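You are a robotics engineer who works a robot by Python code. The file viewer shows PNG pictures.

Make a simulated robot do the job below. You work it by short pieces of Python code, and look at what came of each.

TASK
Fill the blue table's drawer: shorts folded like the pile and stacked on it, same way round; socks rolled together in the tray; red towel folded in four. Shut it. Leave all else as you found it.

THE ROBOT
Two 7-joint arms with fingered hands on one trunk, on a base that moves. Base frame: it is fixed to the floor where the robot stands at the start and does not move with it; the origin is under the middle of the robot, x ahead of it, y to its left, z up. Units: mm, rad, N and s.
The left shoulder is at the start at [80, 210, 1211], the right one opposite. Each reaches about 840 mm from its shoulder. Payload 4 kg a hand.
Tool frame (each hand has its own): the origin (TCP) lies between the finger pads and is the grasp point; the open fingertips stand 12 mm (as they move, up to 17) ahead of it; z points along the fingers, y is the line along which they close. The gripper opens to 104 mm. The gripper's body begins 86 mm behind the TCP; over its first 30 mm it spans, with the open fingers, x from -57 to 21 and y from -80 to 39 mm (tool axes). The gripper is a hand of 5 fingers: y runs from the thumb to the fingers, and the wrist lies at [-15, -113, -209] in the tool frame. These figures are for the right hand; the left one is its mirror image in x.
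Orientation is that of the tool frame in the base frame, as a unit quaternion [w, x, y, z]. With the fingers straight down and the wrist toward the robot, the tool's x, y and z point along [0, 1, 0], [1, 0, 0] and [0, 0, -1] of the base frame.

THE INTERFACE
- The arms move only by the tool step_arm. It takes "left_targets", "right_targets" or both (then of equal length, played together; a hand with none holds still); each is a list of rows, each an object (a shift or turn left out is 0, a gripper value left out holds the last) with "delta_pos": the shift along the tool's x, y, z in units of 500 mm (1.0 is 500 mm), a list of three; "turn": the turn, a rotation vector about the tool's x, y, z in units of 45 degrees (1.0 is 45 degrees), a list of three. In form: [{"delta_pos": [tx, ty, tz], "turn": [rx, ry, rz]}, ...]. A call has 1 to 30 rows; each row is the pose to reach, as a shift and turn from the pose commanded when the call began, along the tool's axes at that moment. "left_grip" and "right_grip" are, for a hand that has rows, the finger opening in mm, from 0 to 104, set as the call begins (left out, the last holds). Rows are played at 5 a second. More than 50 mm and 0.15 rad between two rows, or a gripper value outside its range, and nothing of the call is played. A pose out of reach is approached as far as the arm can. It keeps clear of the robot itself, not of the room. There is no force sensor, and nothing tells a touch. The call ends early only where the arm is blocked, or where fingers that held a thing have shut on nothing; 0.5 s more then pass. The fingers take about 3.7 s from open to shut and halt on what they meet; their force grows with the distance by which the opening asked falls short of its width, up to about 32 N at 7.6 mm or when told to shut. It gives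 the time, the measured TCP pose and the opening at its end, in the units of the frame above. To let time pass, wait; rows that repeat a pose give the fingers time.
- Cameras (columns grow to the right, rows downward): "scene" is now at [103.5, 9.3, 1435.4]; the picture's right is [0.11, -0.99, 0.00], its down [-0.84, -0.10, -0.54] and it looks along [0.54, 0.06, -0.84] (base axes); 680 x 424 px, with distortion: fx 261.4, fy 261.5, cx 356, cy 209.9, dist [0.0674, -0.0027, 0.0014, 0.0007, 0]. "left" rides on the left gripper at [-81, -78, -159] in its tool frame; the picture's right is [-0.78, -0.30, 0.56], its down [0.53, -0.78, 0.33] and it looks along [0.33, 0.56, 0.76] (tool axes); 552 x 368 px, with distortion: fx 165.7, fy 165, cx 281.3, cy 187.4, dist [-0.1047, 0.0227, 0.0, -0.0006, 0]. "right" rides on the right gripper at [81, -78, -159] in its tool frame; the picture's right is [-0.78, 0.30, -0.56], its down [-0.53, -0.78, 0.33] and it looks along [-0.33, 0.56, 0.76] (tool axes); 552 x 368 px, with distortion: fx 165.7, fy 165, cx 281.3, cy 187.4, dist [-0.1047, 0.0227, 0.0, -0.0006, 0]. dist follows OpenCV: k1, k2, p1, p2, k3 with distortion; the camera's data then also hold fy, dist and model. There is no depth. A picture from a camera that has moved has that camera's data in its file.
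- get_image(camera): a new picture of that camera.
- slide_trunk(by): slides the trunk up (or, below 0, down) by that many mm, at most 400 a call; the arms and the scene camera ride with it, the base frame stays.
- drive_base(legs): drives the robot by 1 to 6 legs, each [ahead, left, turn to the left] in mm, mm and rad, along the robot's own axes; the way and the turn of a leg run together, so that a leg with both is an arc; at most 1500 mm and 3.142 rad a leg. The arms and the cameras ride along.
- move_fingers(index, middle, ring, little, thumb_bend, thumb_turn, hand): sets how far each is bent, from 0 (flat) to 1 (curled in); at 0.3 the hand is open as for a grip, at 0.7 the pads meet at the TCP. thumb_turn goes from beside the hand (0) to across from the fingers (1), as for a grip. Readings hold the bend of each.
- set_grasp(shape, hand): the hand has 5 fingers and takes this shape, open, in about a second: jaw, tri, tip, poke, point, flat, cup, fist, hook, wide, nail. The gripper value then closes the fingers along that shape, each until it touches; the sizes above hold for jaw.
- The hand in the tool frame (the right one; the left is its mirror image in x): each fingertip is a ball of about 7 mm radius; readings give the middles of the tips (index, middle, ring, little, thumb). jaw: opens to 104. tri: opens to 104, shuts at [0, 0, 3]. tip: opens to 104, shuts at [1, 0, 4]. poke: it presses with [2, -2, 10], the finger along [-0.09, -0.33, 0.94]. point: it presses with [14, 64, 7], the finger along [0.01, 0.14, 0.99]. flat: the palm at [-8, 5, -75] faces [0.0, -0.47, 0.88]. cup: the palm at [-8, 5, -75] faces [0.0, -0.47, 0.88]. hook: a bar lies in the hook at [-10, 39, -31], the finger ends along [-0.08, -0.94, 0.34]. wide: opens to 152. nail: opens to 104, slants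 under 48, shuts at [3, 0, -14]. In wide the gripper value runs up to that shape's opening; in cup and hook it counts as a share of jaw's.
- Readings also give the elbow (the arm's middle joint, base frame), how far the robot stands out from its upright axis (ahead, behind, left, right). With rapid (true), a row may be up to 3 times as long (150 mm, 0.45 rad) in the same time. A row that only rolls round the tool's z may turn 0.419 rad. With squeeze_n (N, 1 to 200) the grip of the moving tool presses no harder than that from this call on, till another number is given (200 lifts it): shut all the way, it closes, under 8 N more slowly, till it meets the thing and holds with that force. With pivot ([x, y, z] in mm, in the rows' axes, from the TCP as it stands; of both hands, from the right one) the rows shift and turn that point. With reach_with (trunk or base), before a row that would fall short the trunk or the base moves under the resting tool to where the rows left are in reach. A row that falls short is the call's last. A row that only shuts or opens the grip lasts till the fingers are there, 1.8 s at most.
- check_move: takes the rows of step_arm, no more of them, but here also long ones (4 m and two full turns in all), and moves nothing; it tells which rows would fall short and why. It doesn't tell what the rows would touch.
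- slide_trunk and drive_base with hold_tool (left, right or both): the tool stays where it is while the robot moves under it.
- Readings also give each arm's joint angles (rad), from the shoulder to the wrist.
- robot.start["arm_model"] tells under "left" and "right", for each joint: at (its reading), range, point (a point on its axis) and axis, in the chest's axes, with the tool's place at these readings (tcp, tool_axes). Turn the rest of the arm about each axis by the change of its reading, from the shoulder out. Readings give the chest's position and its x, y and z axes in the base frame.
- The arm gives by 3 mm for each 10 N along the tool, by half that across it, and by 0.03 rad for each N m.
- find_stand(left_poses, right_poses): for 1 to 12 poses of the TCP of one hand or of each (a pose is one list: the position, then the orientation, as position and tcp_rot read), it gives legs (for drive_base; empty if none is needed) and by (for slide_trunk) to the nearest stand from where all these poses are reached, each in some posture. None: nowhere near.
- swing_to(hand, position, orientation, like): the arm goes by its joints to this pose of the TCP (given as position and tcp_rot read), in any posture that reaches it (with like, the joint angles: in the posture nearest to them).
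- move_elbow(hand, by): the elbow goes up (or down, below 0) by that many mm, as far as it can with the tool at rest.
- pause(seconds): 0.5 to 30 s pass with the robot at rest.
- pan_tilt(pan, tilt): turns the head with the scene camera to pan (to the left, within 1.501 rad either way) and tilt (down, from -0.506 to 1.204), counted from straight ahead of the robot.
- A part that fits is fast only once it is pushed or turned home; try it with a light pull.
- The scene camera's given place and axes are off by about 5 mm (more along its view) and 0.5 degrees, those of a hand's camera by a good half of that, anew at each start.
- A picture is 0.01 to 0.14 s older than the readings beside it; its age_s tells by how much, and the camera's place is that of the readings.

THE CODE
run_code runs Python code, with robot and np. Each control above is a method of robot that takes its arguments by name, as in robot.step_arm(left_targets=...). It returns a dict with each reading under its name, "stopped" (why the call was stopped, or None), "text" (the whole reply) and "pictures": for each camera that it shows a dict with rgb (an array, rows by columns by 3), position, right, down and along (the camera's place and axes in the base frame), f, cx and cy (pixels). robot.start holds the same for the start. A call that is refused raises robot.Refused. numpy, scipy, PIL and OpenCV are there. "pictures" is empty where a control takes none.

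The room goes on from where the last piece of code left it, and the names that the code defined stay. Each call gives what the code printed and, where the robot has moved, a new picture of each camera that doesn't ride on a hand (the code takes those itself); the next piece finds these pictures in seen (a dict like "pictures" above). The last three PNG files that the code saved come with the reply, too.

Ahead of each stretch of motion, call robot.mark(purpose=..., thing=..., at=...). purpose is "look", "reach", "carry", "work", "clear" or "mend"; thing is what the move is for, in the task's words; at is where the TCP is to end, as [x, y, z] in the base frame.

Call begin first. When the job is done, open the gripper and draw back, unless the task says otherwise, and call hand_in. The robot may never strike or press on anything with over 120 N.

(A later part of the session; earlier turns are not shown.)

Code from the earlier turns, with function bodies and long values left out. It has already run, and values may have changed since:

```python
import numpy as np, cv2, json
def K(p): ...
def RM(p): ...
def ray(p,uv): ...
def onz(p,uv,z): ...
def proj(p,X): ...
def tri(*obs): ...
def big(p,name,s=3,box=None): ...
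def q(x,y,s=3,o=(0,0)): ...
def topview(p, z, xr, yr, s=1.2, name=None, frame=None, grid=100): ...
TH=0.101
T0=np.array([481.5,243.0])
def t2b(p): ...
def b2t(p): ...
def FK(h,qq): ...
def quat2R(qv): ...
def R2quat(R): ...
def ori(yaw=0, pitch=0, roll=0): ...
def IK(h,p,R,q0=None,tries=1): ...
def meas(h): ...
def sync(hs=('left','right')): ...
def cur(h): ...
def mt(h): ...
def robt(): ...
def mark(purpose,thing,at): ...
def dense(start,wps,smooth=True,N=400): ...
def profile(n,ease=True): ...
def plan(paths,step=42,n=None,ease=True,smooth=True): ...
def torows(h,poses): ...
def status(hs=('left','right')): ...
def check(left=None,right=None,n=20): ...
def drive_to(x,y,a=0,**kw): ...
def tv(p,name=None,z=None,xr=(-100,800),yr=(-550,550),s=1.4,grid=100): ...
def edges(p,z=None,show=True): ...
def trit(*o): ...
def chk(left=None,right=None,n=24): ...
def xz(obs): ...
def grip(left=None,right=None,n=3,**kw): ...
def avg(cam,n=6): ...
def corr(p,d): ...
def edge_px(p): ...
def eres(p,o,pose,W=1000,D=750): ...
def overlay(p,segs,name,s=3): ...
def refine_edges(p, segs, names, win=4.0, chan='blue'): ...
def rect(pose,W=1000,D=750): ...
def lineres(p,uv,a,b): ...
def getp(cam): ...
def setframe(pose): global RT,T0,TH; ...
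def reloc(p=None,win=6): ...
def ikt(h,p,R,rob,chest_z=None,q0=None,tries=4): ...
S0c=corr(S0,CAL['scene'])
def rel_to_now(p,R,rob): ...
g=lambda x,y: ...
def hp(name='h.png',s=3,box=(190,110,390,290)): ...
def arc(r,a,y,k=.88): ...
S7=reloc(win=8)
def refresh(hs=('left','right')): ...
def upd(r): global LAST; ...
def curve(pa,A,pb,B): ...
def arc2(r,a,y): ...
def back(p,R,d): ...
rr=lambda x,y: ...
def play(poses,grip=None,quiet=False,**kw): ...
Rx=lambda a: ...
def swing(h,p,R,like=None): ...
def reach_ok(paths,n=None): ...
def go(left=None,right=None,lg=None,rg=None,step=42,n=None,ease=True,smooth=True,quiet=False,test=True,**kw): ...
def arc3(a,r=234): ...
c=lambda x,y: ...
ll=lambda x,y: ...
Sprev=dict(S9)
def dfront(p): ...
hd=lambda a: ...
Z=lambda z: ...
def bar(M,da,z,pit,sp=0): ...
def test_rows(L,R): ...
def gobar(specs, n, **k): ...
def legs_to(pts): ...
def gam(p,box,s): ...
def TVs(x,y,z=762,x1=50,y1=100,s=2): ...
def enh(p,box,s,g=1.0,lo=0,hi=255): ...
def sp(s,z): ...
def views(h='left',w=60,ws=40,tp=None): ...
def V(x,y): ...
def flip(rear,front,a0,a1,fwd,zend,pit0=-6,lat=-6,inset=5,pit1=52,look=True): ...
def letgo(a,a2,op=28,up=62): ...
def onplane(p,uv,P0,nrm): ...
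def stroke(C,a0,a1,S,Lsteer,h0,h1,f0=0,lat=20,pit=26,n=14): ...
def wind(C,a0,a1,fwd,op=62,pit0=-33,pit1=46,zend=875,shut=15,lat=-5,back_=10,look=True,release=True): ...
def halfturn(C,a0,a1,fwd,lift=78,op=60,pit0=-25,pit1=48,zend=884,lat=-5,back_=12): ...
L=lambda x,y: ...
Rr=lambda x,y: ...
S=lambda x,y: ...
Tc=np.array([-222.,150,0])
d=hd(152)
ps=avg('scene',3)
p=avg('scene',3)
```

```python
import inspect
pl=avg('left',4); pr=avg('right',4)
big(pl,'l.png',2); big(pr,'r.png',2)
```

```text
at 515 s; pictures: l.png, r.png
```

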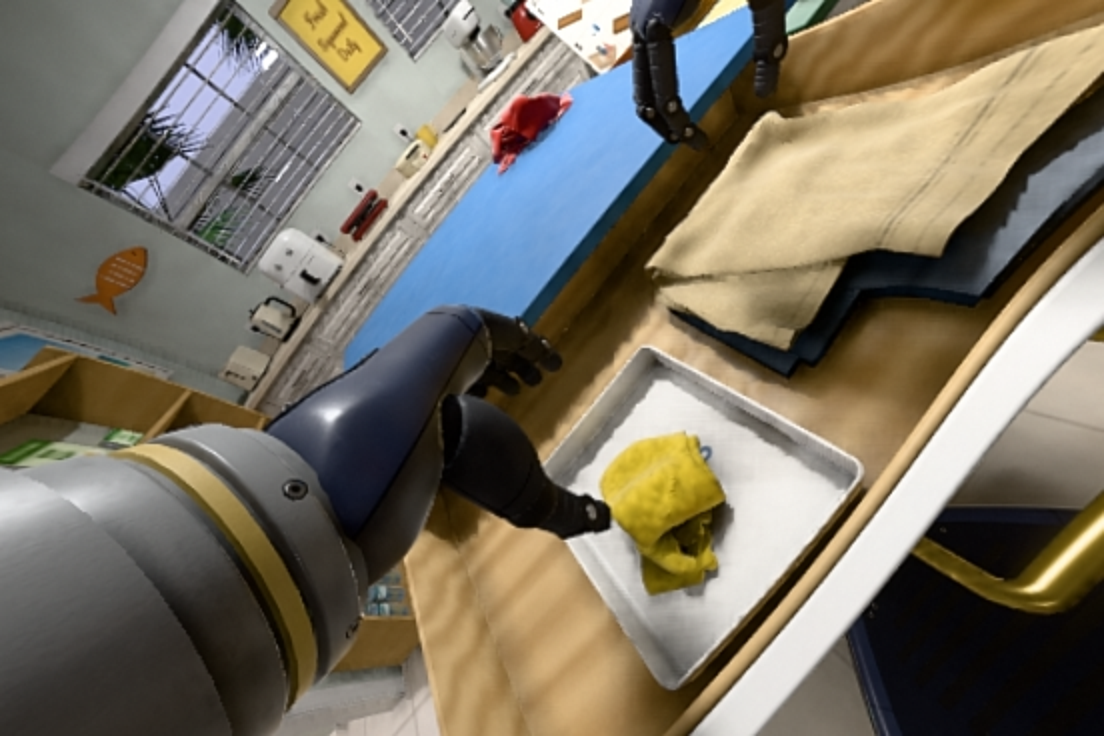

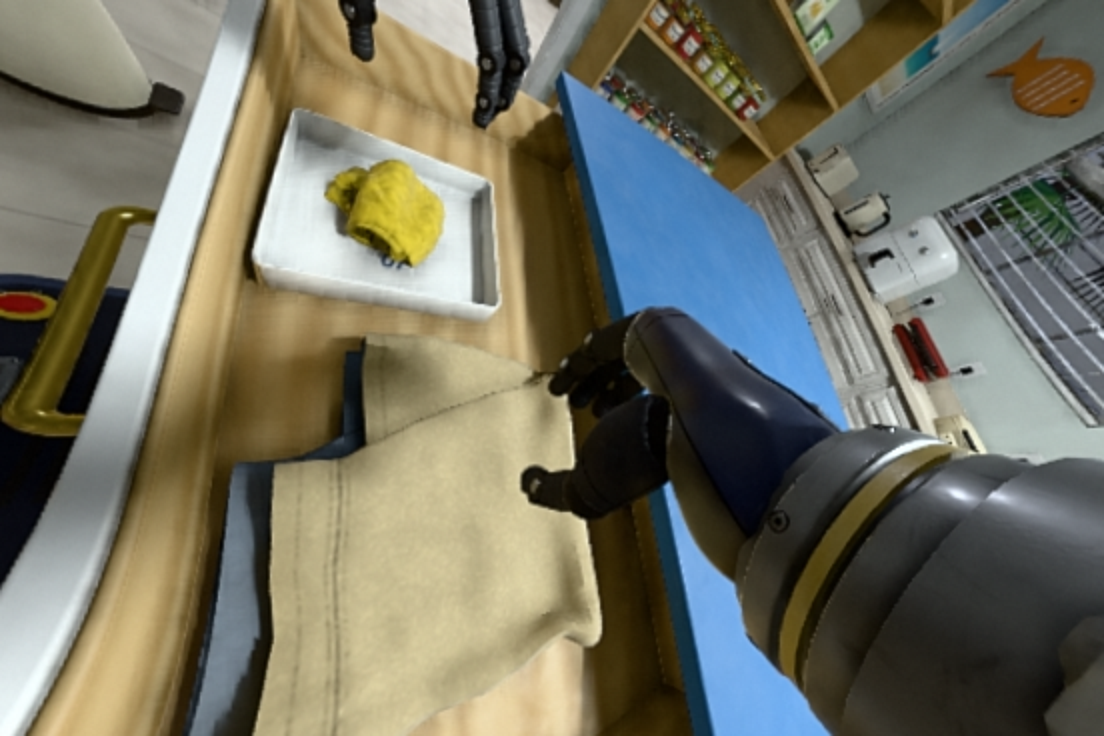

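```python
from PIL import Image
a=enh(pl,(280,200,380,310),8,1.0,0,255) if False else None
def crop(p,box,s):
    im=Image.fromarray(np.clip(p['rgb'],0,255).astype(np.uint8)).crop(box)
    return im.resize((im.width*s,im.height*s),Image.BICUBIC)
A=crop(pl,(285,205,385,305),8);B=crop(pr,(145,60,245,160),8)
W=Image.new('RGB',(1600,800));W.paste(A,(0,0));W.paste(B,(800,0));W.save('s.png')
```

```text
at 515 s; pictures: s.png
```

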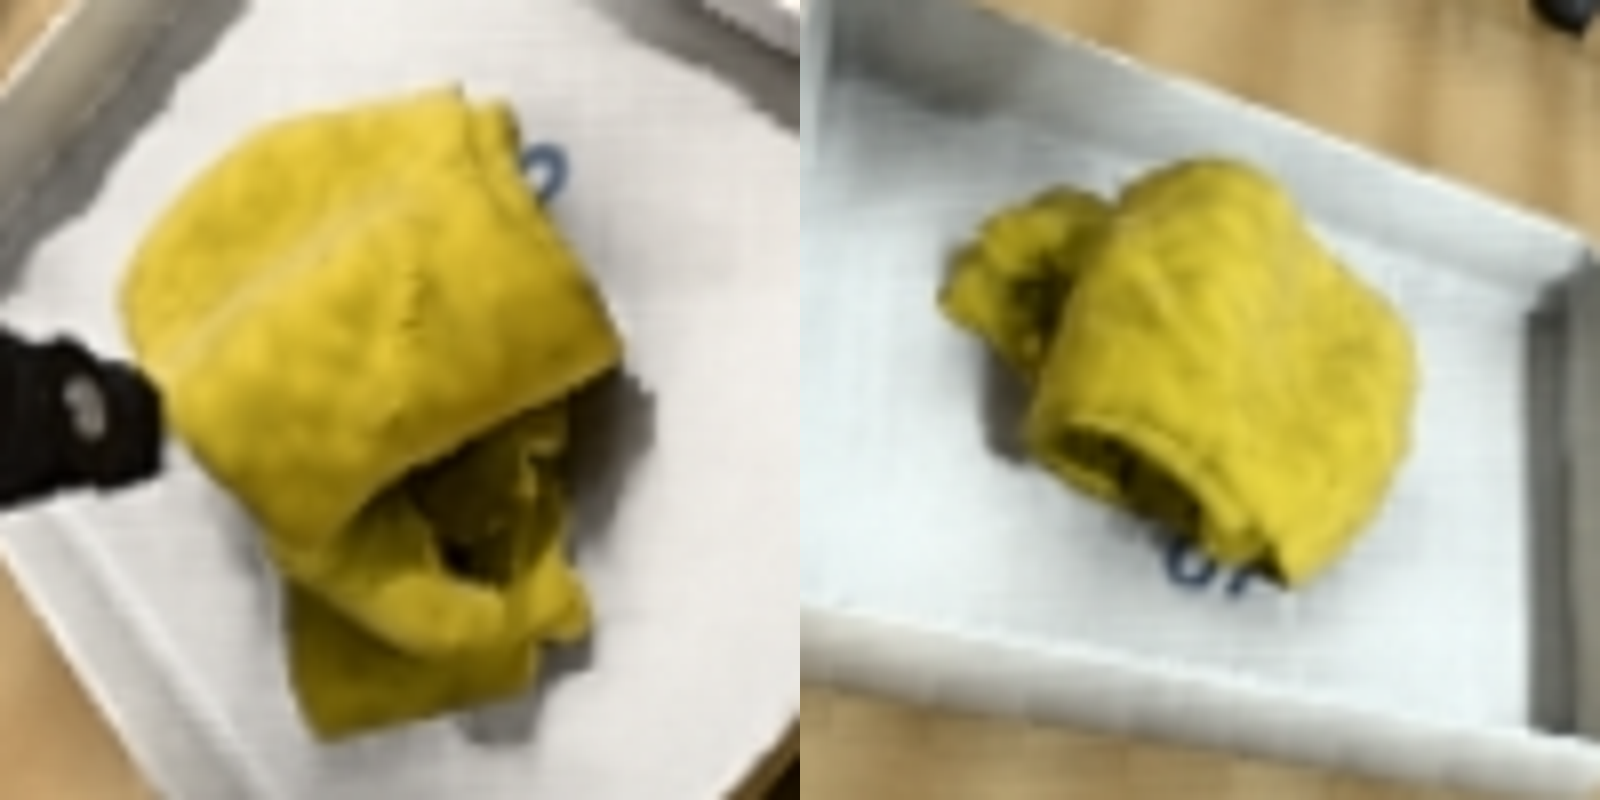

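```python
p0=robot.start['pictures']['scene']
big(p0,'a.png',2)
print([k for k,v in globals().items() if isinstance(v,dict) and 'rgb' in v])
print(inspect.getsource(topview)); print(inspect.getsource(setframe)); print(T0,TH)
tv(pl,'b.png',z=735,xr=(-360,-100),yr=(30,290),s=3.5,grid=50)
tv(pr,'c.png',z=750,xr=(-360,-100),yr=(30,290),s=3.5,grid=50)
```

```text
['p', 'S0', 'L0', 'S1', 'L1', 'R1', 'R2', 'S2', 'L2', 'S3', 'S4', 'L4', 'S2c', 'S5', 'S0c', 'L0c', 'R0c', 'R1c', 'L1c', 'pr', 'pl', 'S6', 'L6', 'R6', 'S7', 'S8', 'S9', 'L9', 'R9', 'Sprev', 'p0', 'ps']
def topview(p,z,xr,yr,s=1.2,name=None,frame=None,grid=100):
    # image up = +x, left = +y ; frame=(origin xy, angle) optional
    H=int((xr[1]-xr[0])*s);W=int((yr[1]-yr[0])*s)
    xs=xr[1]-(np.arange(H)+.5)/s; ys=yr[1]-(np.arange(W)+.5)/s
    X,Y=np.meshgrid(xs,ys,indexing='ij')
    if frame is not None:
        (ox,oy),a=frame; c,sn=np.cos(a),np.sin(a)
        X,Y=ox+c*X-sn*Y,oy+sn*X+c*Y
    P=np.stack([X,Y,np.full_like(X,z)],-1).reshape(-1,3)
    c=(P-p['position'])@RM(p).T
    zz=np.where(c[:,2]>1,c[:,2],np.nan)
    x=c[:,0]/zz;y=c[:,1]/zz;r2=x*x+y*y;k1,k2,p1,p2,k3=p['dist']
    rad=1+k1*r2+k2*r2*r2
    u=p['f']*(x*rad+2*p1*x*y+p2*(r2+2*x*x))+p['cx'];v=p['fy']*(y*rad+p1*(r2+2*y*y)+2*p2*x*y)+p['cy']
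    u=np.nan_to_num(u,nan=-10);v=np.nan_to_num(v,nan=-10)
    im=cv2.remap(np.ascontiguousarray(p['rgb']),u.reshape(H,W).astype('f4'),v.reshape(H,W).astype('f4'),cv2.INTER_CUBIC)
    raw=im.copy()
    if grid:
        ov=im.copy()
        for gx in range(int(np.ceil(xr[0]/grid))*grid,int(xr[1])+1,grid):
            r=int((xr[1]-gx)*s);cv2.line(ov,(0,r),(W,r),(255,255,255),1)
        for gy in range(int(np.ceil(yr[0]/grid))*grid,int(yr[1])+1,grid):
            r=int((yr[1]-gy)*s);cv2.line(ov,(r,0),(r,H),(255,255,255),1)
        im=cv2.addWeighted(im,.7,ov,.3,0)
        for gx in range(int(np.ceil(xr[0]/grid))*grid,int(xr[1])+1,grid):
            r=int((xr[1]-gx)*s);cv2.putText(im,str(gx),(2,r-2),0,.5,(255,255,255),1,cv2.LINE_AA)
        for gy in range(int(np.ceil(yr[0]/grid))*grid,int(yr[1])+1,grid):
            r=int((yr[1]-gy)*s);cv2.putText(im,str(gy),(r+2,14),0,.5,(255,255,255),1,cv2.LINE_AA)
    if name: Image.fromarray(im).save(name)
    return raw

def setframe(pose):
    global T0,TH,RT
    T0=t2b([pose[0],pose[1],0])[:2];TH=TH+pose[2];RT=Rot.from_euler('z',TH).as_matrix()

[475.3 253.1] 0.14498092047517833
at 515 s; pictures: a.png, b.png, c.png
```

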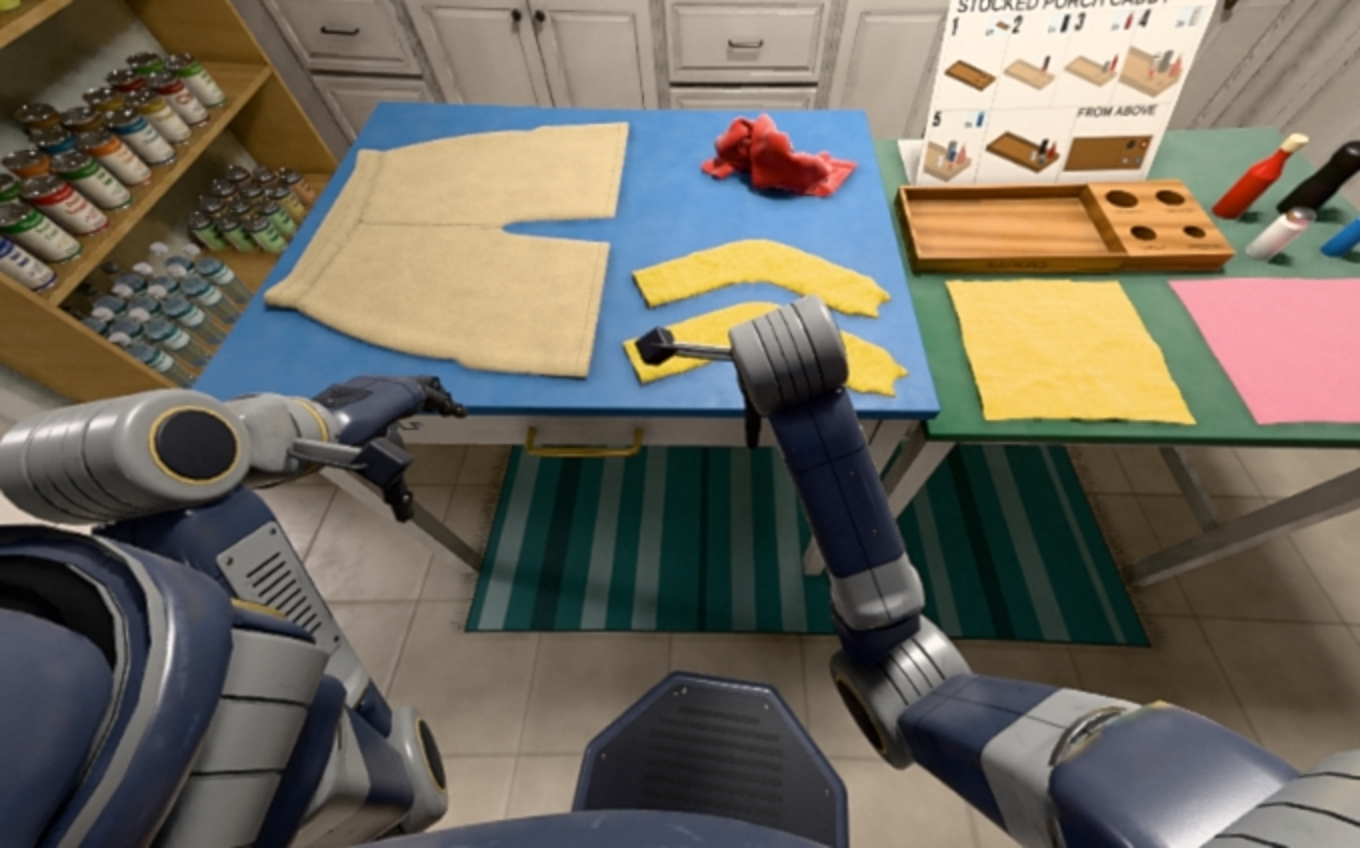

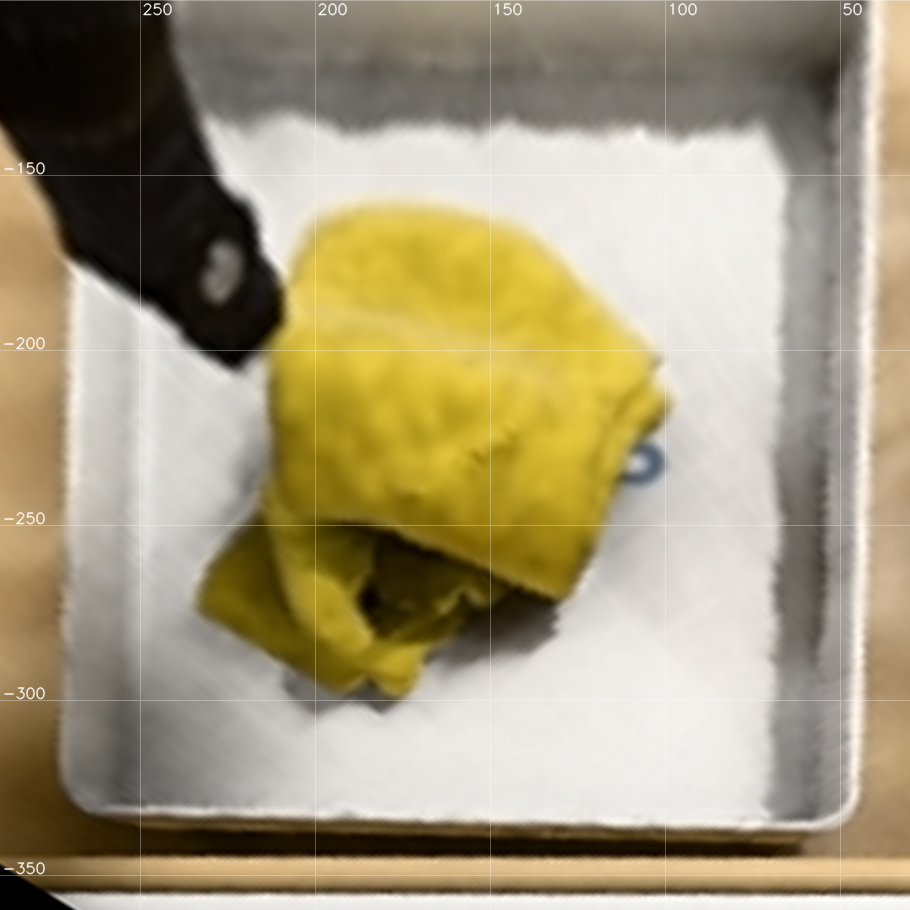

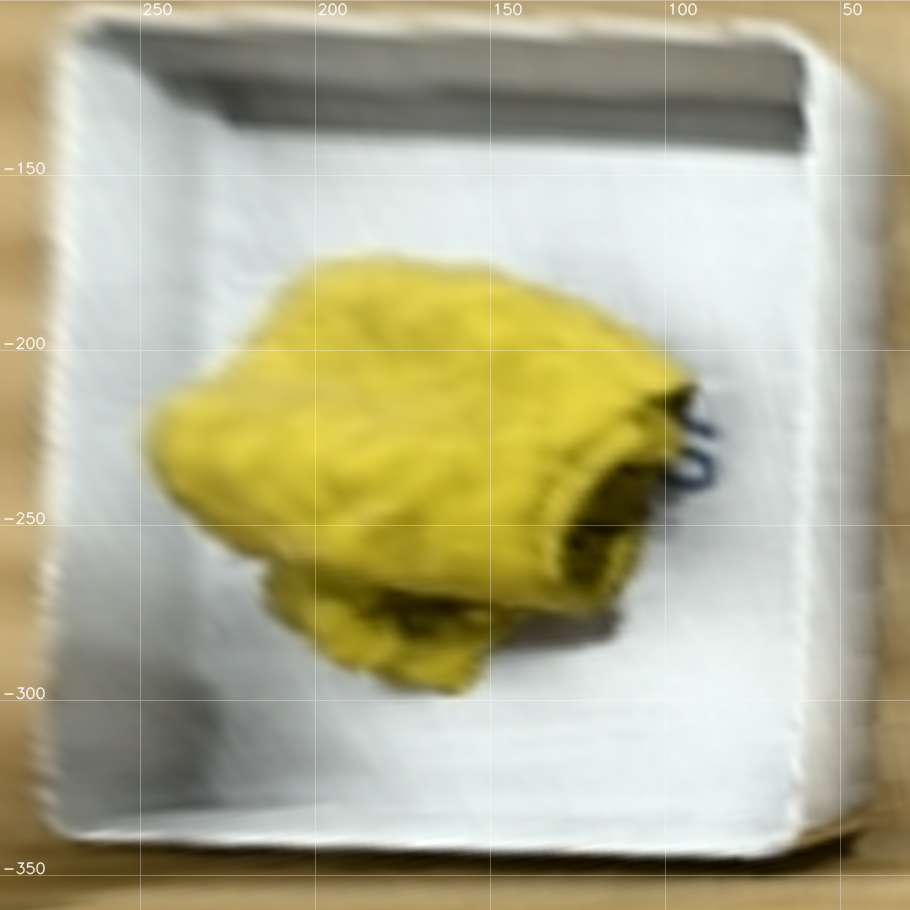

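```python
def redmask(rgb):
    a=rgb.astype(float);return (a[...,0]>1.9*a[...,1])&(a[...,0]>1.7*a[...,2])&(a[...,0]>50)
import scipy.ndimage as ndi
res=[]
for k,v in list(globals().items()):
    if isinstance(v,dict) and 'rgb' in v and 'position' in v:
        try:
            uv=np.array(proj(v,t2b([570,-300,865]))).ravel()
        except Exception as e: continue
        d=np.linalg.norm(np.array(v['position'])-t2b([570,-300,865]))
        res.append((d/v['f'],k,uv.round(),b2t(v['position']).round()))
for r in sorted(res,key=lambda r:r[0]): print(round(r[0],2),r[1:])
```

```text
2.78 ('R6', array([367., 321.]), array([ 568.,   95., 1100.]))
3.4 ('R9', array([313., 186.]), array([  89., -104., 1085.]))
3.54 ('S6', array([579., 197.]), array([   5.,  151., 1441.]))
3.88 ('Sprev', array([552., 151.]), array([ -79.,  225., 1441.]))
4.12 ('L6', array([ 9657456., -6027498.]), array([ 454.,  332., 1096.]))
4.23 ('S7', array([529., 108.]), array([-247.,  181., 1436.]))
4.24 ('S8', array([528., 108.]), array([-250.,  180., 1437.]))
4.33 ('S0c', array([379.,  74.]), array([-401., -191., 1436.]))
4.34 ('S0', array([377.,  74.]), array([-403., -188., 1435.]))
4.34 ('p0', array([377.,  74.]), array([-403., -188., 1435.]))
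4.51 ('R0c', array([308.,  68.]), array([-124., -157., 1106.]))
4.89 ('p', array([461.,  35.]), array([-524.,   44., 1431.]))
4.89 ('ps', array([461.,  35.]), array([-524.,   44., 1431.]))
4.93 ('L9', array([471., -19.]), array([ 177.,  370., 1117.]))
4.94 ('S9', array([502.,  63.]), array([-498.,  152., 1436.]))
4.97 ('S5', array([502.,  63.]), array([-499.,  173., 1436.]))
4.97 ('S4', array([502.,  63.]), array([-499.,  173., 1436.]))
4.98 ('S2c', array([502.,  63.]), array([-499.,  173., 1436.]))
4.99 ('S3', array([499.,  63.]), array([-501.,  174., 1436.]))
4.99 ('S2', array([499.,  63.]), array([-502.,  176., 1436.]))
4.99 ('S1', array([499.,  63.]), array([-502.,  178., 1435.]))
5.29 ('pr', array([433., 252.]), array([-270., -146., 1063.]))
5.4 ('L0', array([293.,  16.]), array([-226.,   21., 1113.]))
5.4 ('L0c', array([293.,  15.]), array([-227.,   23., 1112.]))
5.64 ('R2', array([284., 199.]), array([-273.,  100.,  820.]))
5.95 ('R1', array([379., 130.]), array([-224.,  235., 1103.]))
5.97 ('R1c', array([377., 130.]), array([-227.,  236., 1106.]))
6.29 ('pl', array([262.,  66.]), array([-363.,  129., 1042.]))
7.13 ('L2', array([ 406., -155.]), array([-347.,  402., 1113.]))
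7.13 ('L4', array([ 406., -158.]), array([-347.,  403., 1112.]))
7.13 ('L1', array([ 406., -154.]), array([-347.,  403., 1113.]))
7.14 ('L1c', array([ 406., -157.]), array([-348.,  405., 1112.]))
at 515 s; pictures: none, as the robot has not moved
```

```python
def tcrop(v,w=55,s=6,g=0.7,c=(570,-300,865)):
    uv=np.array(proj(v,t2b(c))).ravel()
    box=(int(uv[0]-w),int(uv[1]-w*.7),int(uv[0]+w),int(uv[1]+w*.7))
    a=(255*(np.clip(v['rgb'],0,255)/255.)**g).astype(np.uint8)
    im=Image.fromarray(a).crop(box);return im.resize((660,462),Image.BICUBIC)
W=Image.new('RGB',(1980,924))
for i,k in enumerate(['R6','R9','S6','Sprev','S7','S0c']):
    W.paste(tcrop(globals()[k],w=[75,60,60,55,55,50][i]),((i%3)*660,(i//3)*462))
W.save('a.png')
```

```text
at 515 s; pictures: a.png
```

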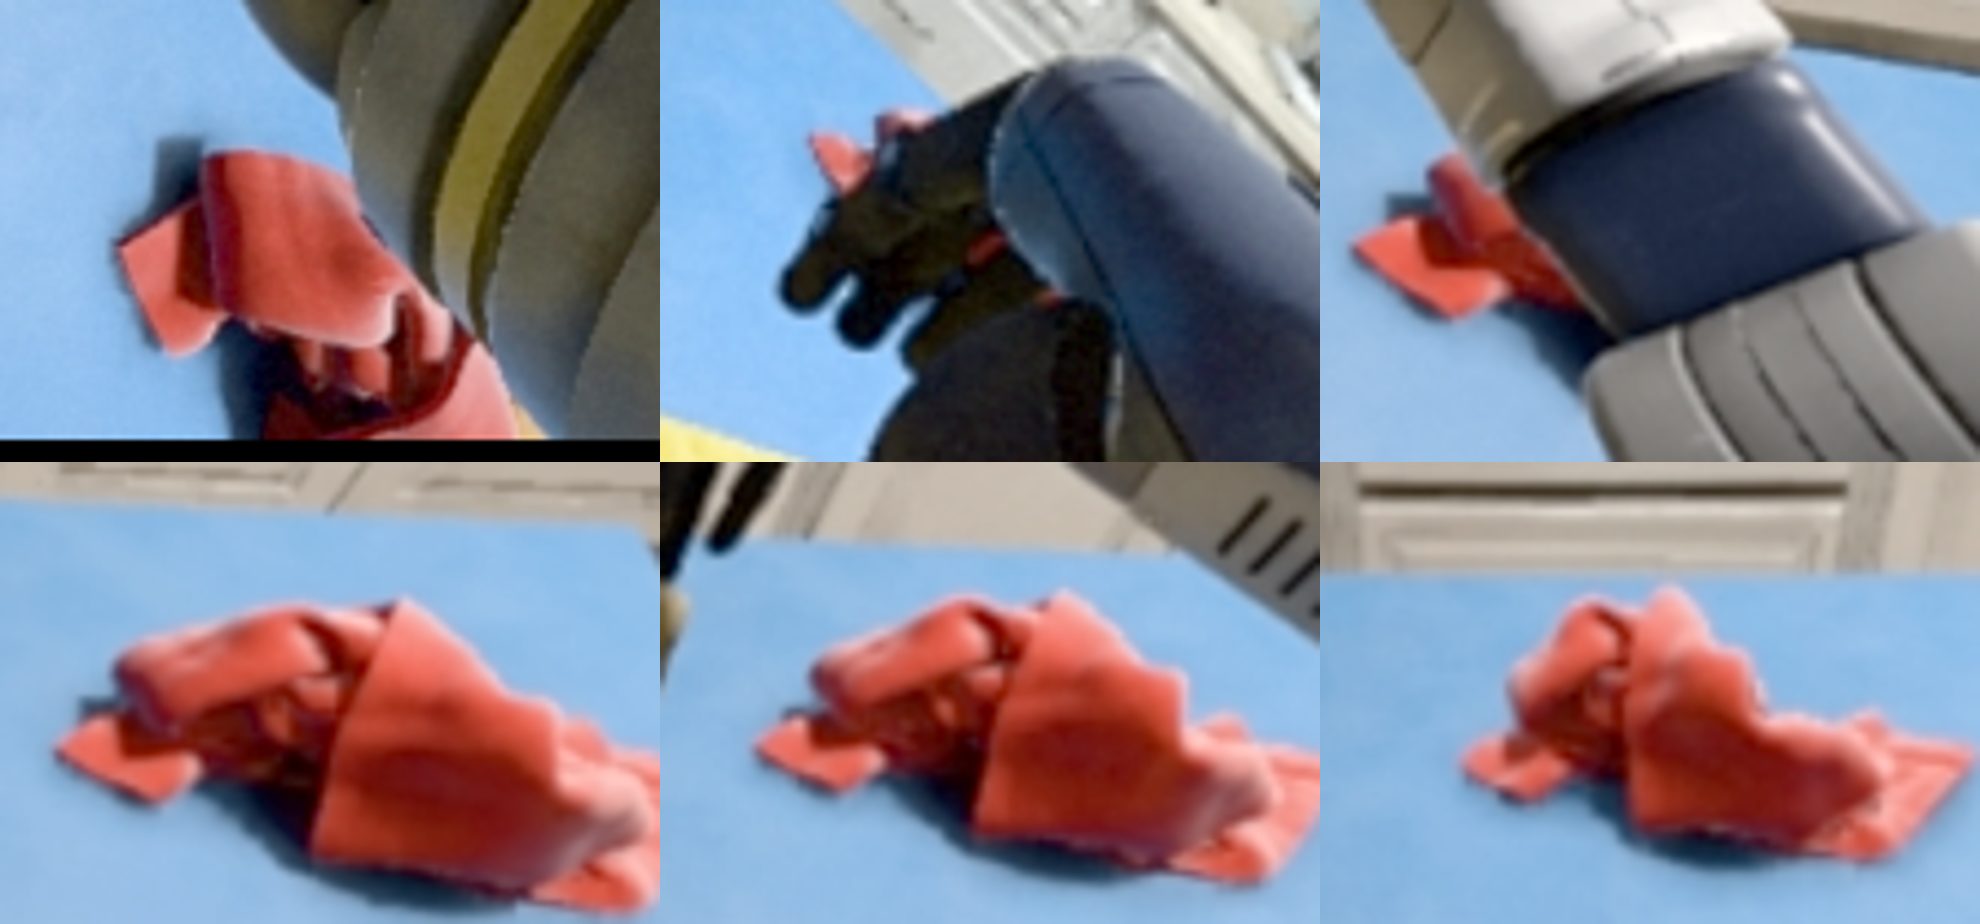

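```python
def cuv(v,xy,w,c=(570,-300,865)):
    uv=np.array(proj(v,t2b(c))).ravel()
    box=(int(uv[0]-w),int(uv[1]-w*.7),int(uv[0]+w),int(uv[1]+w*.7))
    return (box[0]+(xy[0]%660)*(box[2]-box[0])/660-.5,box[1]+(xy[1]%462)*(box[3]-box[1])/462-.5)
print('A',trit((Sprev,cuv(Sprev,(313,857),55)),(S7,cuv(S7,(975,835),55)),(S0c,cuv(S0c,(1635,828),50))))
print('peak',trit((Sprev,cuv(Sprev,(402,598),55)),(S7,cuv(S7,(1063,592),55)),(S0c,cuv(S0c,(1668,587),50))))
print('L',trit((Sprev,cuv(Sprev,(55,753),55)),(S7,cuv(S7,(755,750),55)),(S0c,cuv(S0c,(1462,768),50))))
A0=np.array([490,-275,862])
for h,rob,yaw in (('left',(-345,-235,np.radians(-10)),-25),('left',(-362,-235,np.radians(-18)),-25),('left',(-377,-260,np.radians(-25)),-25),('right',(-368,-130,np.radians(18)),-10),('right',(-338,-200,0),0)):
    for pit in (25,45):
        for cz in (1211,1130):
            print(h,rob[:2],pit,cz,*ikt(h,A0,ori(yaw,pit),rob,cz))
print(LAST['text'][-900:])
```

```text
A (array([ 489.8, -284.8,  838.5]), [2.0, 1.1, 1.5])
peak (array([ 583.3, -303.1,  917.6]), [2.0, 1.7, 1.3])
L (array([ 563.7, -187.6,  828.2]), [3.0, 1.3, 1.9])
left (-345, -235) 25 1211 [ -6.  69.  57.   3.  -5. -13. -56.] 8.8 [  29. -133. 1093.]
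left (-345, -235) 25 1130 [  5.  75. -74.  19.  75. -19.  -6.] 0.0 [  57.  -48. 1046.]
left (-345, -235) 45 1211 [ -5.  61.  48.   3. -82.  22.  31.] 6.0 [  13. -122. 1056.]
left (-345, -235) 45 1130 [  11.   74. -110.   28.  -69.  -16.  169.] 0.0 [  58.  -19. 1054.]
left (-362, -235) 25 1211 [  8.  67. -49.   7.  88. -13. -45.] 0.0 [  47.  -91. 1084.]
left (-362, -235) 25 1130 [ 20.  75. -82.  27.  73. -18.   3.] 0.0 [  65.  -33. 1049.]
left (-362, -235) 45 1211 [  8.  57. -11.  10. -29.  19.  36.] 0.0 [  14. -100. 1031.]
left (-362, -235) 45 1130 [  25.   71. -101.   35.  -71.  -14.  160.] 0.0 [  58.   -7. 1038.]
left (-377, -260) 25 1211 [ 27.  66. -71.  20.  94. -13. -33.] 0.0 [  52.  -76. 1082.]
left (-377, -260) 25 1130 [ 35.  74. -83.  35.  74. -19.   1.] 0.0 [  63.  -36. 1046.]
left (-377, -260) 45 1211 [   7.   59.   79.   20. -131.   33.   54.] 0.0 [  17. -202. 1052.]
left (-377, -260) 45 1130 [ 38.  58. -64.  40.   2.   2.  49.] 0.0 [ 23. -31. 965.]
right (-368, -130) 25 1211 [ 14.  54.  -5.  30. -30. -27.  39.] 0.0 [   1. -292. 1017.]
right (-368, -130) 25 1130 [ 14.  55.  -3.  42. -21. -39.  26.] 0.0 [   6. -289.  943.]
right (-368, -130) 45 1211 [  5.  46.  21.  30.  44.  14. -58.] 0.0 [ -32. -255.  990.]
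right (-368, -130) 45 1130 [ 12.  44.  -0.  47. -59. -19.  61.] 0.0 [ -35. -285.  901.]
right (-338, -200) 25 1211 [-11.  68. -40.   3. -13. -14.  58.] 8.9 [  11. -371. 1087.]
right (-338, -200) 25 1130 [ -9.  68. -17.  19. -13. -28.  32.] 0.0 [   9. -372. 1002.]
right (-338, -200) 45 1211 [ -12.   61.  -37.    3. -106.  -22.  146.] 6.0 [  -8. -370. 1052.]
right (-338, -200) 45 1130 [ -5.  57. -32.  28. -62. -20.  91.] 0.0 [ -17. -400.  953.]
.0, 0.0], [42.7, 49.8, -16.4], [-1.0, -50.6, 3.1]]
left_joint angles: [1.124, 1.281, -2.096, 2.26, 0.241, -0.918, 1.182]
left_elbow: [-26.0, 707.0, 1134.0]
right_position: [335.1, 112.8, 900.0]
right_tcp_rot: [0.0, 0.198, 0.98, 0.001]
right_opening: 45.0
right_shape: jaw
right_bend: [0.52, 0.52, 0.52, 0.52, 0.53, 1.0]
right_fingertips: [[6.3, 29.8, 3.6], [-10.4, 29.4, 4.2], [-28.1, 31.1, 0.2], [-41.4, 32.9, -11.9], [-0.2, -30.6, 2.9]]
right_joint angles: [0.237, 0.438, -0.108, 1.714, 0.656, -1.801, -0.908]
right_elbow: [62.0, -5.0, 929.0]
left joints allow a turn about the tool's z of: [0.524, -1.047]
trunk travel left (down, up): [-585.0, 255.0]
robot x, y, heading: [-155.6, 208.1, 0.133]
stands out: [540.0, 270.0, 540.0, 310.0]
chest position: [-150.1, 207.9, 1209.3]
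chest axes: [[0.9915, 0.1299, -0.0021], [-0.1299, 0.9915, -0.0004], [0.002, 0.0007, 1.0]]
head pan, tilt: [0.051, 1.052]
at 515 s; pictures: none, as the robot has not moved
```

```python
ps=getp('scene')
print('green leg foot',b2t(onz(ps,(610,260),0)))
rob=(-388,-275,np.radians(-27))
for pit in (25,35,45,55): print(pit,*ikt('left',[490,-280,858],ori(-25,pit),rob,1211))
mark('reach','red towel',[490,-280,860])
drive_to(*rob)
upd(robot.pan_tilt(pan=0.47,tilt=0.85))
ps=reloc(win=10); sync(); status()
ps=avg('scene',4); big(ps,'a.png',2)
```

```text
green leg foot [   37.9 -1298.4     0. ]
25 [  27.   74. -129.   15.   18.   11.  101.] 0.0 [  68. -109. 1139.]
35 [ 32.  64. -88.  20.  22.  10.  54.] 0.0 [  44.  -80. 1081.]
45 [ 29.  56. -57.  16.  10.  20.  36.] 0.0 [  20.  -97. 1037.]
55 [ 21.  56.  45.   3. -79.  39.  29.] 3.8 [  15. -165. 1033.]
stopped None robot [-383.629, -281.259, -0.502]
reloc [8.605, -10.4871, -0.0156] {'front': 28, 'right': 74, 'back': 74, 'left': 37} res 0.03
robot [-387.969, -276.848, -0.486]
left at [   9.  -359.8  899.8] err [0. 0. 0.] ang 0.0 open 82.8 elbow [  -0.   56. 1133.] q [  64.   73. -120.  129.   14.  -53.   68.]
right at [ -50.1 -637.3  899.8] err [0. 0. 0.] ang 0.0 open 45.0 elbow [-340. -575.  929.] q [  14.   25.   -6.   98.   38. -103.  -52.]
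at 519 s; pictures: scene, a.png
```

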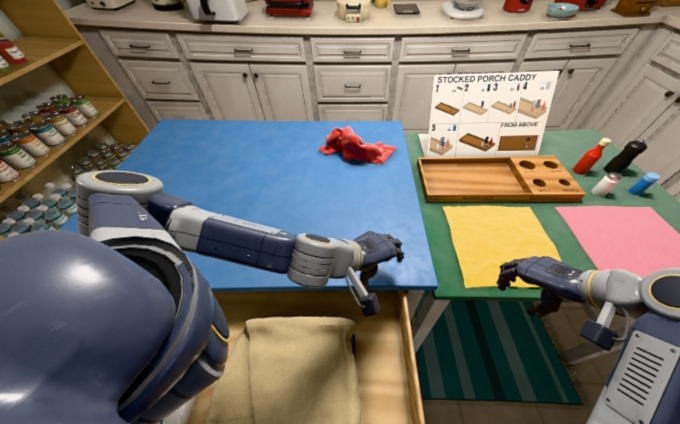

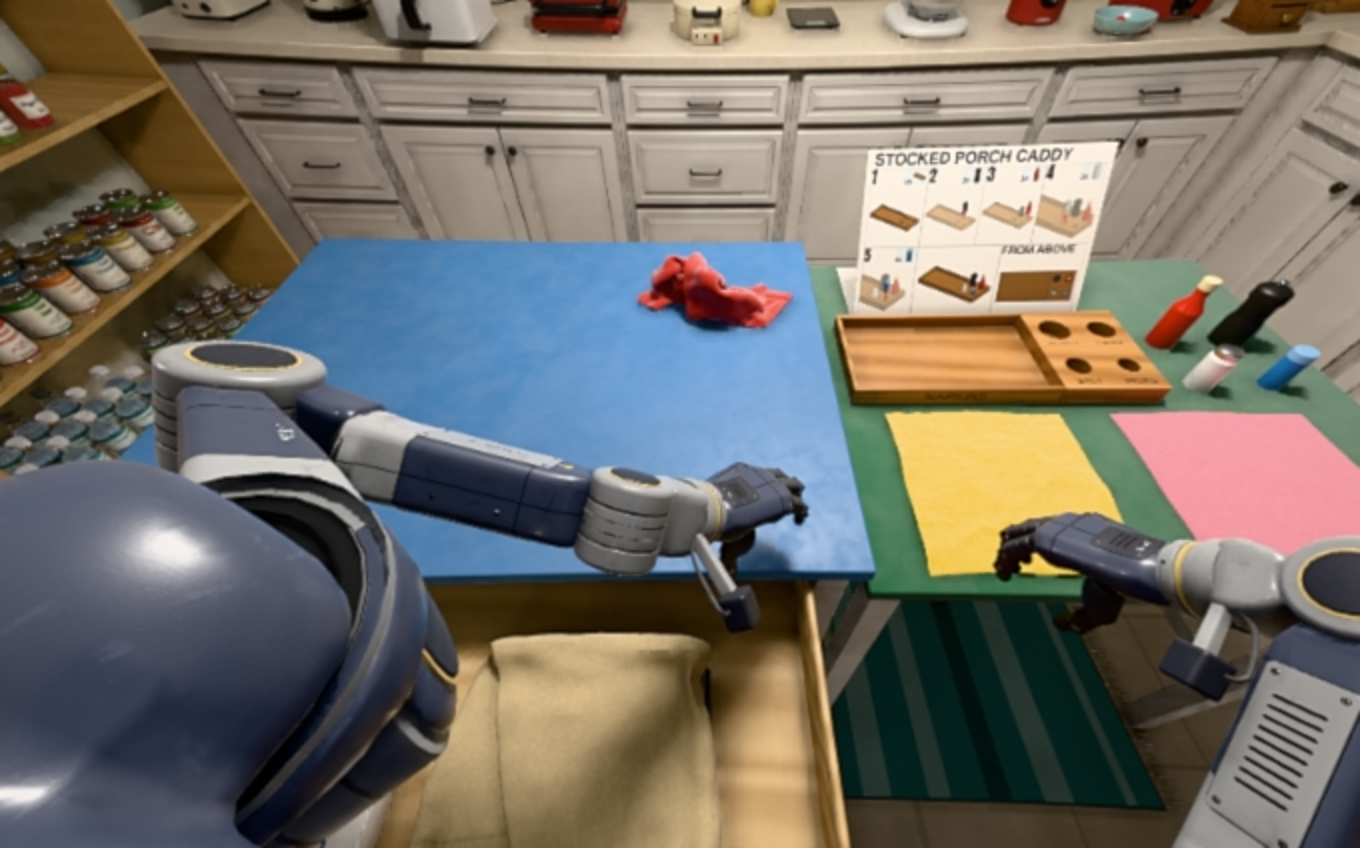

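```python
ST0=ps
print([ (z,b2t(onz(ps,(342.5,159.5),z)).round()) for z in (845,855,865)])
mark('reach','red towel',[490,-280,860])
go(left=[([200,-290,930],ori(-35,22)),([395,-240,918],ori(-22,35))],lg=60)
pl=avg('left',4); ps=avg('scene',4); pr=avg('right',3)
big(pl,'l.png',2)
W=Image.new('RGB',(1980,462))
for i,(v,w) in enumerate(((ST0,45),(ps,45),(pr,40))): W.paste(tcrop(v,w=w),(i*660,0))
W.save('a.png')
```

```text
[(845, array([ 483., -256.,  845.])), (855, array([ 471., -256.,  855.])), (865, array([ 458., -257.,  865.]))]
left at [ 394.6 -240.9  919.2] err [-0.4 -0.9  1.2] ang 0.2 open 59.2 elbow [ -21.   50. 1078.] q [ 65.  64. -94.  72.  -0. -17.  70.]
at 523 s; pictures: scene, l.png, a.png
```

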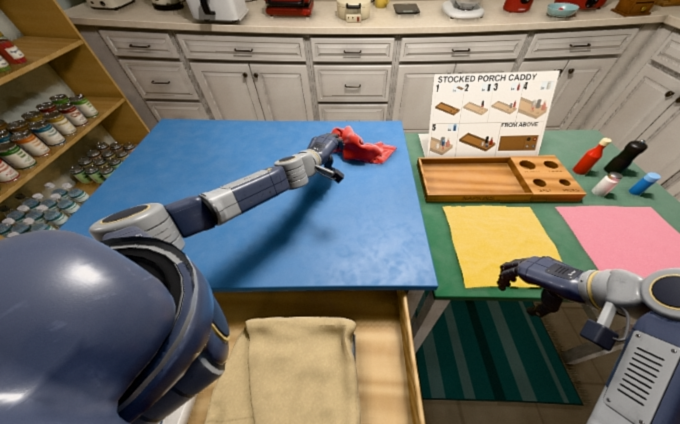

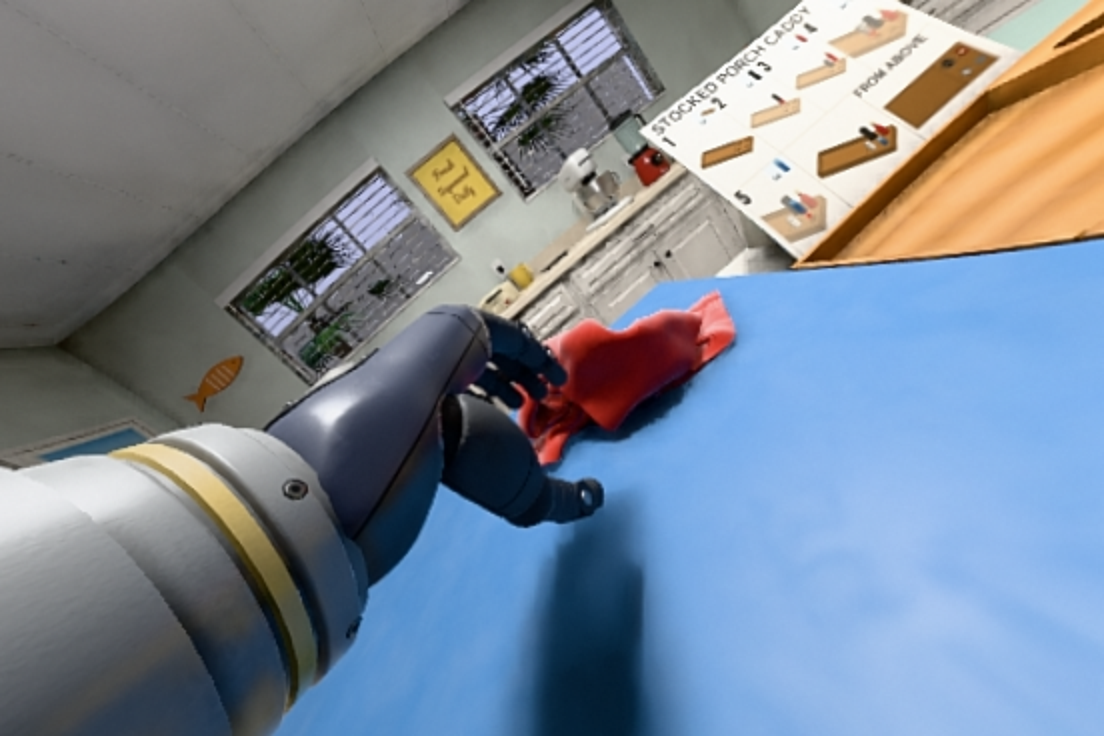

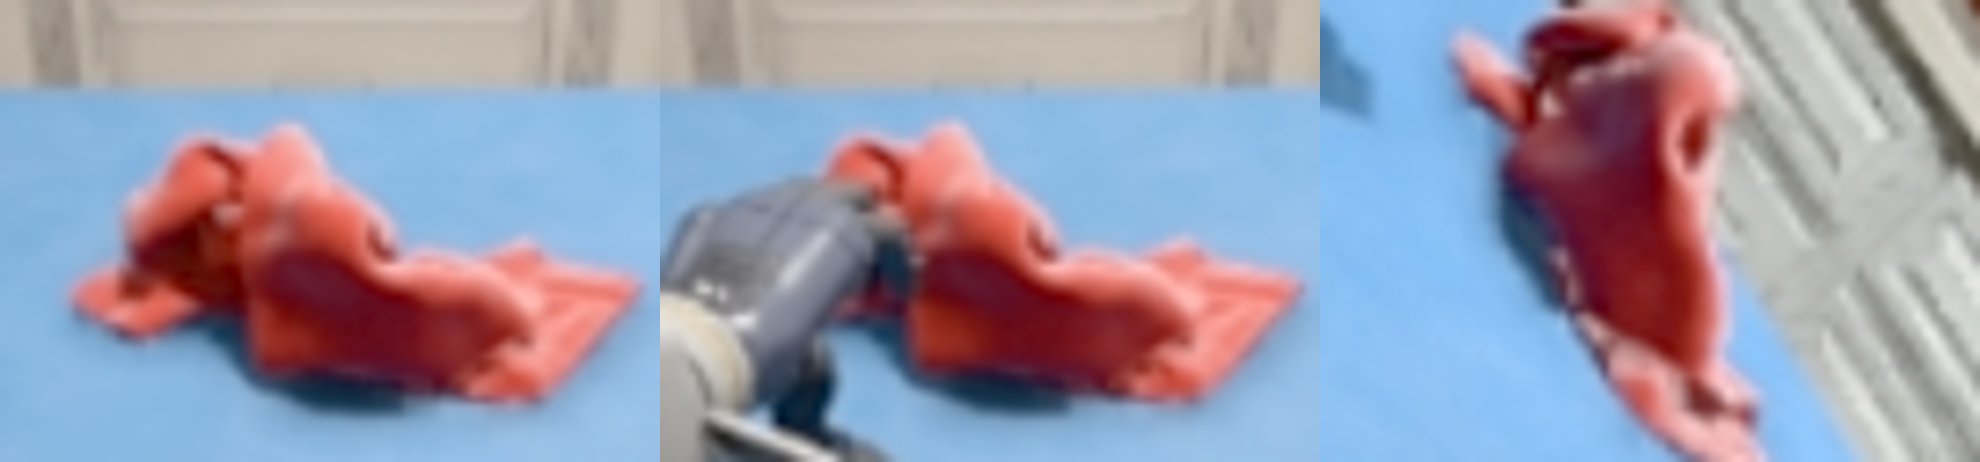

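```python
def zoom(v,box,s,g=0.7,name=None):
    a=(255*(np.clip(v['rgb'],0,255)/255.)**g).astype(np.uint8)
    im=Image.fromarray(a).crop(box);im=im.resize((im.width*s,im.height*s),Image.BICUBIC)
    if name: im.save(name)
    return im
def zp(xy,box,s): return (box[0]+xy[0]/s-.5,box[1]+xy[1]/s-.5)
bx=(245,135,385,245)
zoom(pl,bx,9,0.6,'l.png')
print('A',trit((pl,(612/2-.5,431/2-.5)),(ST0,cuv(ST0,(258,368),45))))
print('A',trit((pl,(612/2-.5,431/2-.5)),(ST0,cuv(ST0,(258,368),45)),(pr,cuv(pr,(1508,165),40))))
print('R',trit((pl,(719/2-.5,291/2-.5)),(ST0,cuv(ST0,(640,280),45))))
print('M',trit((pl,(736/2-.5,337/2-.5)),(ST0,cuv(ST0,(538,400),45))))
```

```text
A (array([ 474.2, -262. ,  855. ]), [1.6, 1.6])
A (array([ 476.6, -262.4,  854.2]), [1.7, 2.0, 1.6])
R (array([ 539.8, -454.8,  856.8]), [1.8, 1.8])
M (array([ 456.7, -396.6,  850. ]), [0.5, 0.5])
at 523 s; pictures: l.png
```

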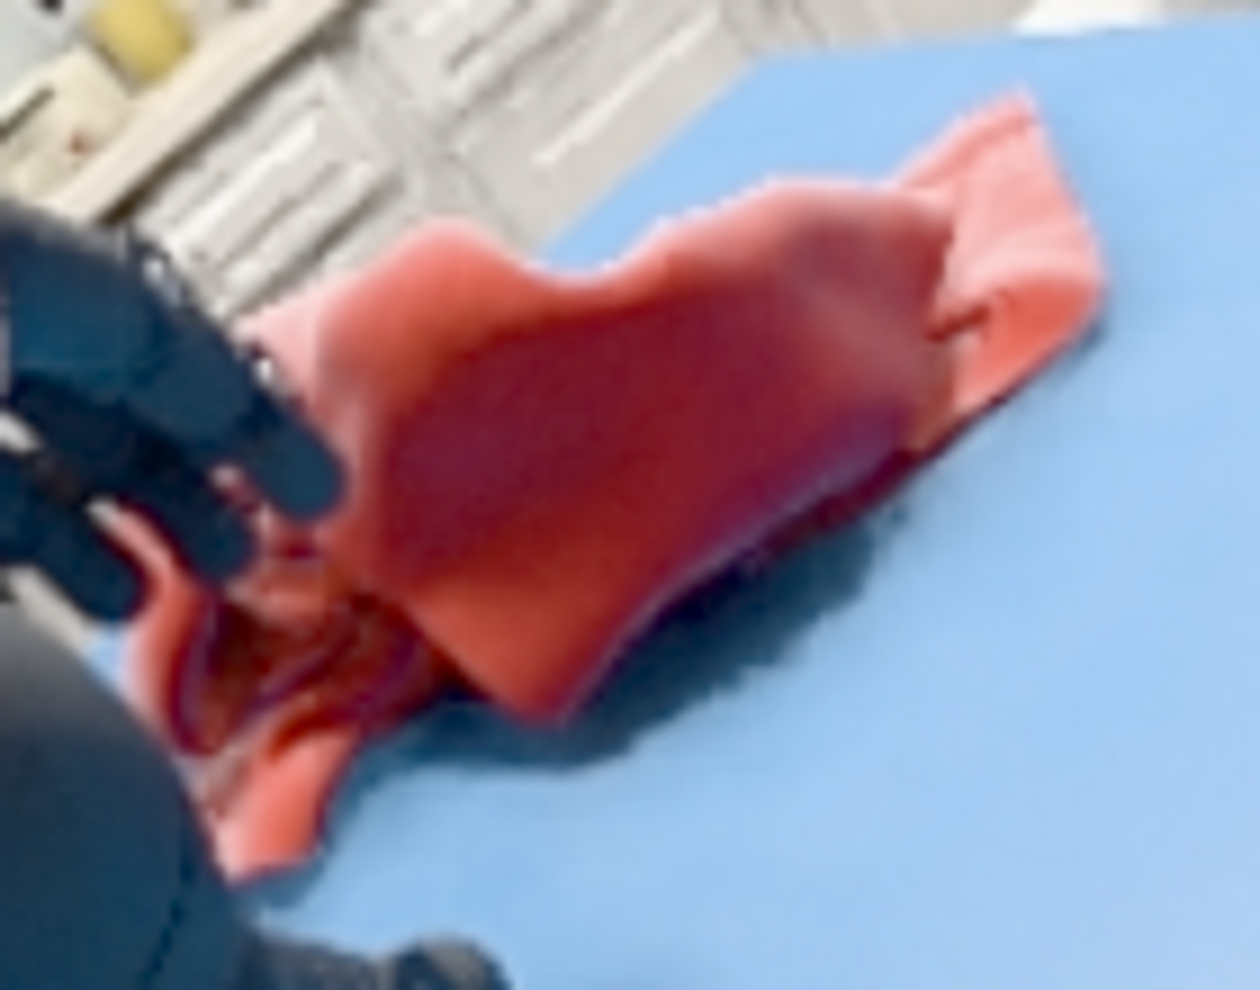

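```python
for xy in ((530,720),(455,655),(385,592),(330,520),(300,440),(245,335)):
    print('left edge',xy,np.round(onplane(pl,zp(xy,bx,9),np.array([480,-259,860.]),np.array([0,1,0.]))))
print('bump',trit((pl,zp((450,228),bx,9)),(ST0,cuv(ST0,(345,195),45))))
for a,b in (((650,600),(310,366)),((760,530),(370,378)),((910,445),(455,392))):
    print('lower',trit((pl,zp(a,bx,9)),(ST0,cuv(ST0,b,45))))
tv(ST0,'b.png',z=852,xr=(400,720),yr=(-500,-120),s=2.5,grid=50)
for pit in (40,45,50,55): print(pit,reach_ok({'left':[([490,-290,868],ori(-22,pit))]}))
```

```text
left edge (530, 720) [ 344. -259.  932.]
left edge (455, 655) [ 504. -259.  864.]
left edge (385, 592) [112819.   -259. -45526.]
left edge (330, 520) [ 670. -259.  848.]
left edge (300, 440) [ 303. -259.  979.]
left edge (245, 335) [ 268. -259.  993.]
bump (array([ 488.8, -306.9,  940.2]), [4.4, 4.4])
lower (array([ 444.7, -288. ,  878.2]), [2.2, 2.2])
lower (array([ 452.5, -314.6,  867.2]), [0.5, 0.5])
lower (array([ 475. , -356.5,  843. ]), [2.6, 2.6])
40 True
45 True
50 True
55 True
at 523 s; pictures: scene, b.png
```

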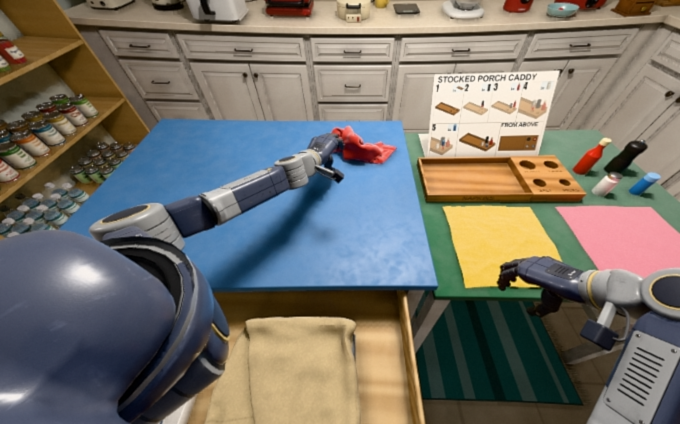

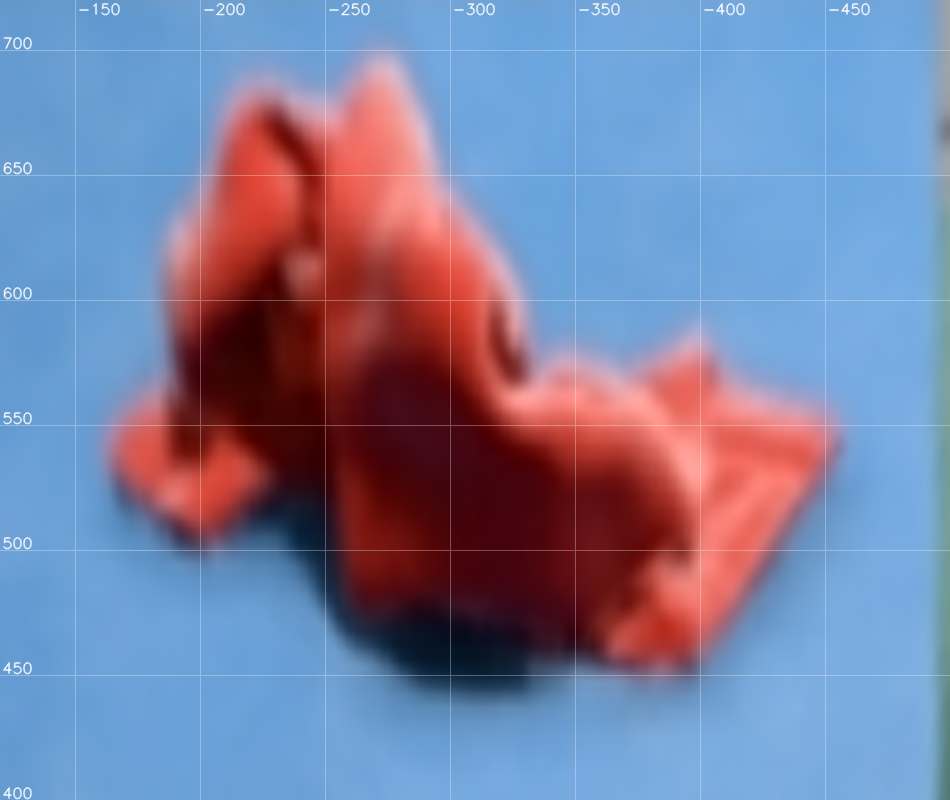

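```python
pr=avg('right',8)
uv=np.array(proj(pr,t2b([490,-280,885]))).ravel();b2=(int(uv[0]-32),int(uv[1]-26),int(uv[0]+32),int(uv[1]+38))
im=np.array(zoom(pr,b2,14,0.6))
def dot(im,v,P,box,s,c=(0,255,0),t=None):
    u=np.array(proj(v,t2b(P))).ravel();x,y=int((u[0]+.5-box[0])*s),int((u[1]+.5-box[1])*s)
    cv2.circle(im,(x,y),3,c,-1)
    if t: cv2.putText(im,t,(x+4,y-4),0,.4,c,1,cv2.LINE_AA)
for x in (460,480,500,520,540,560):
    for z in (842,870,900,930): dot(im,pr,[x,-260,z],b2,14,t=f'{x},{z}')
Image.fromarray(im).save('a.png'); print(b2t(pr['position']))
im=np.array(zoom(pl,bx,9,0.6))
for y in (-260,-290,-320,-350):
    for z in (842,870,900,930): dot(im,pl,[480,y,z],bx,9,t=f'{y},{z}')
Image.fromarray(im).save('l.png')
```

```text
[-161.6 -610.5 1062.5]
at 523 s; pictures: a.png, l.png
```

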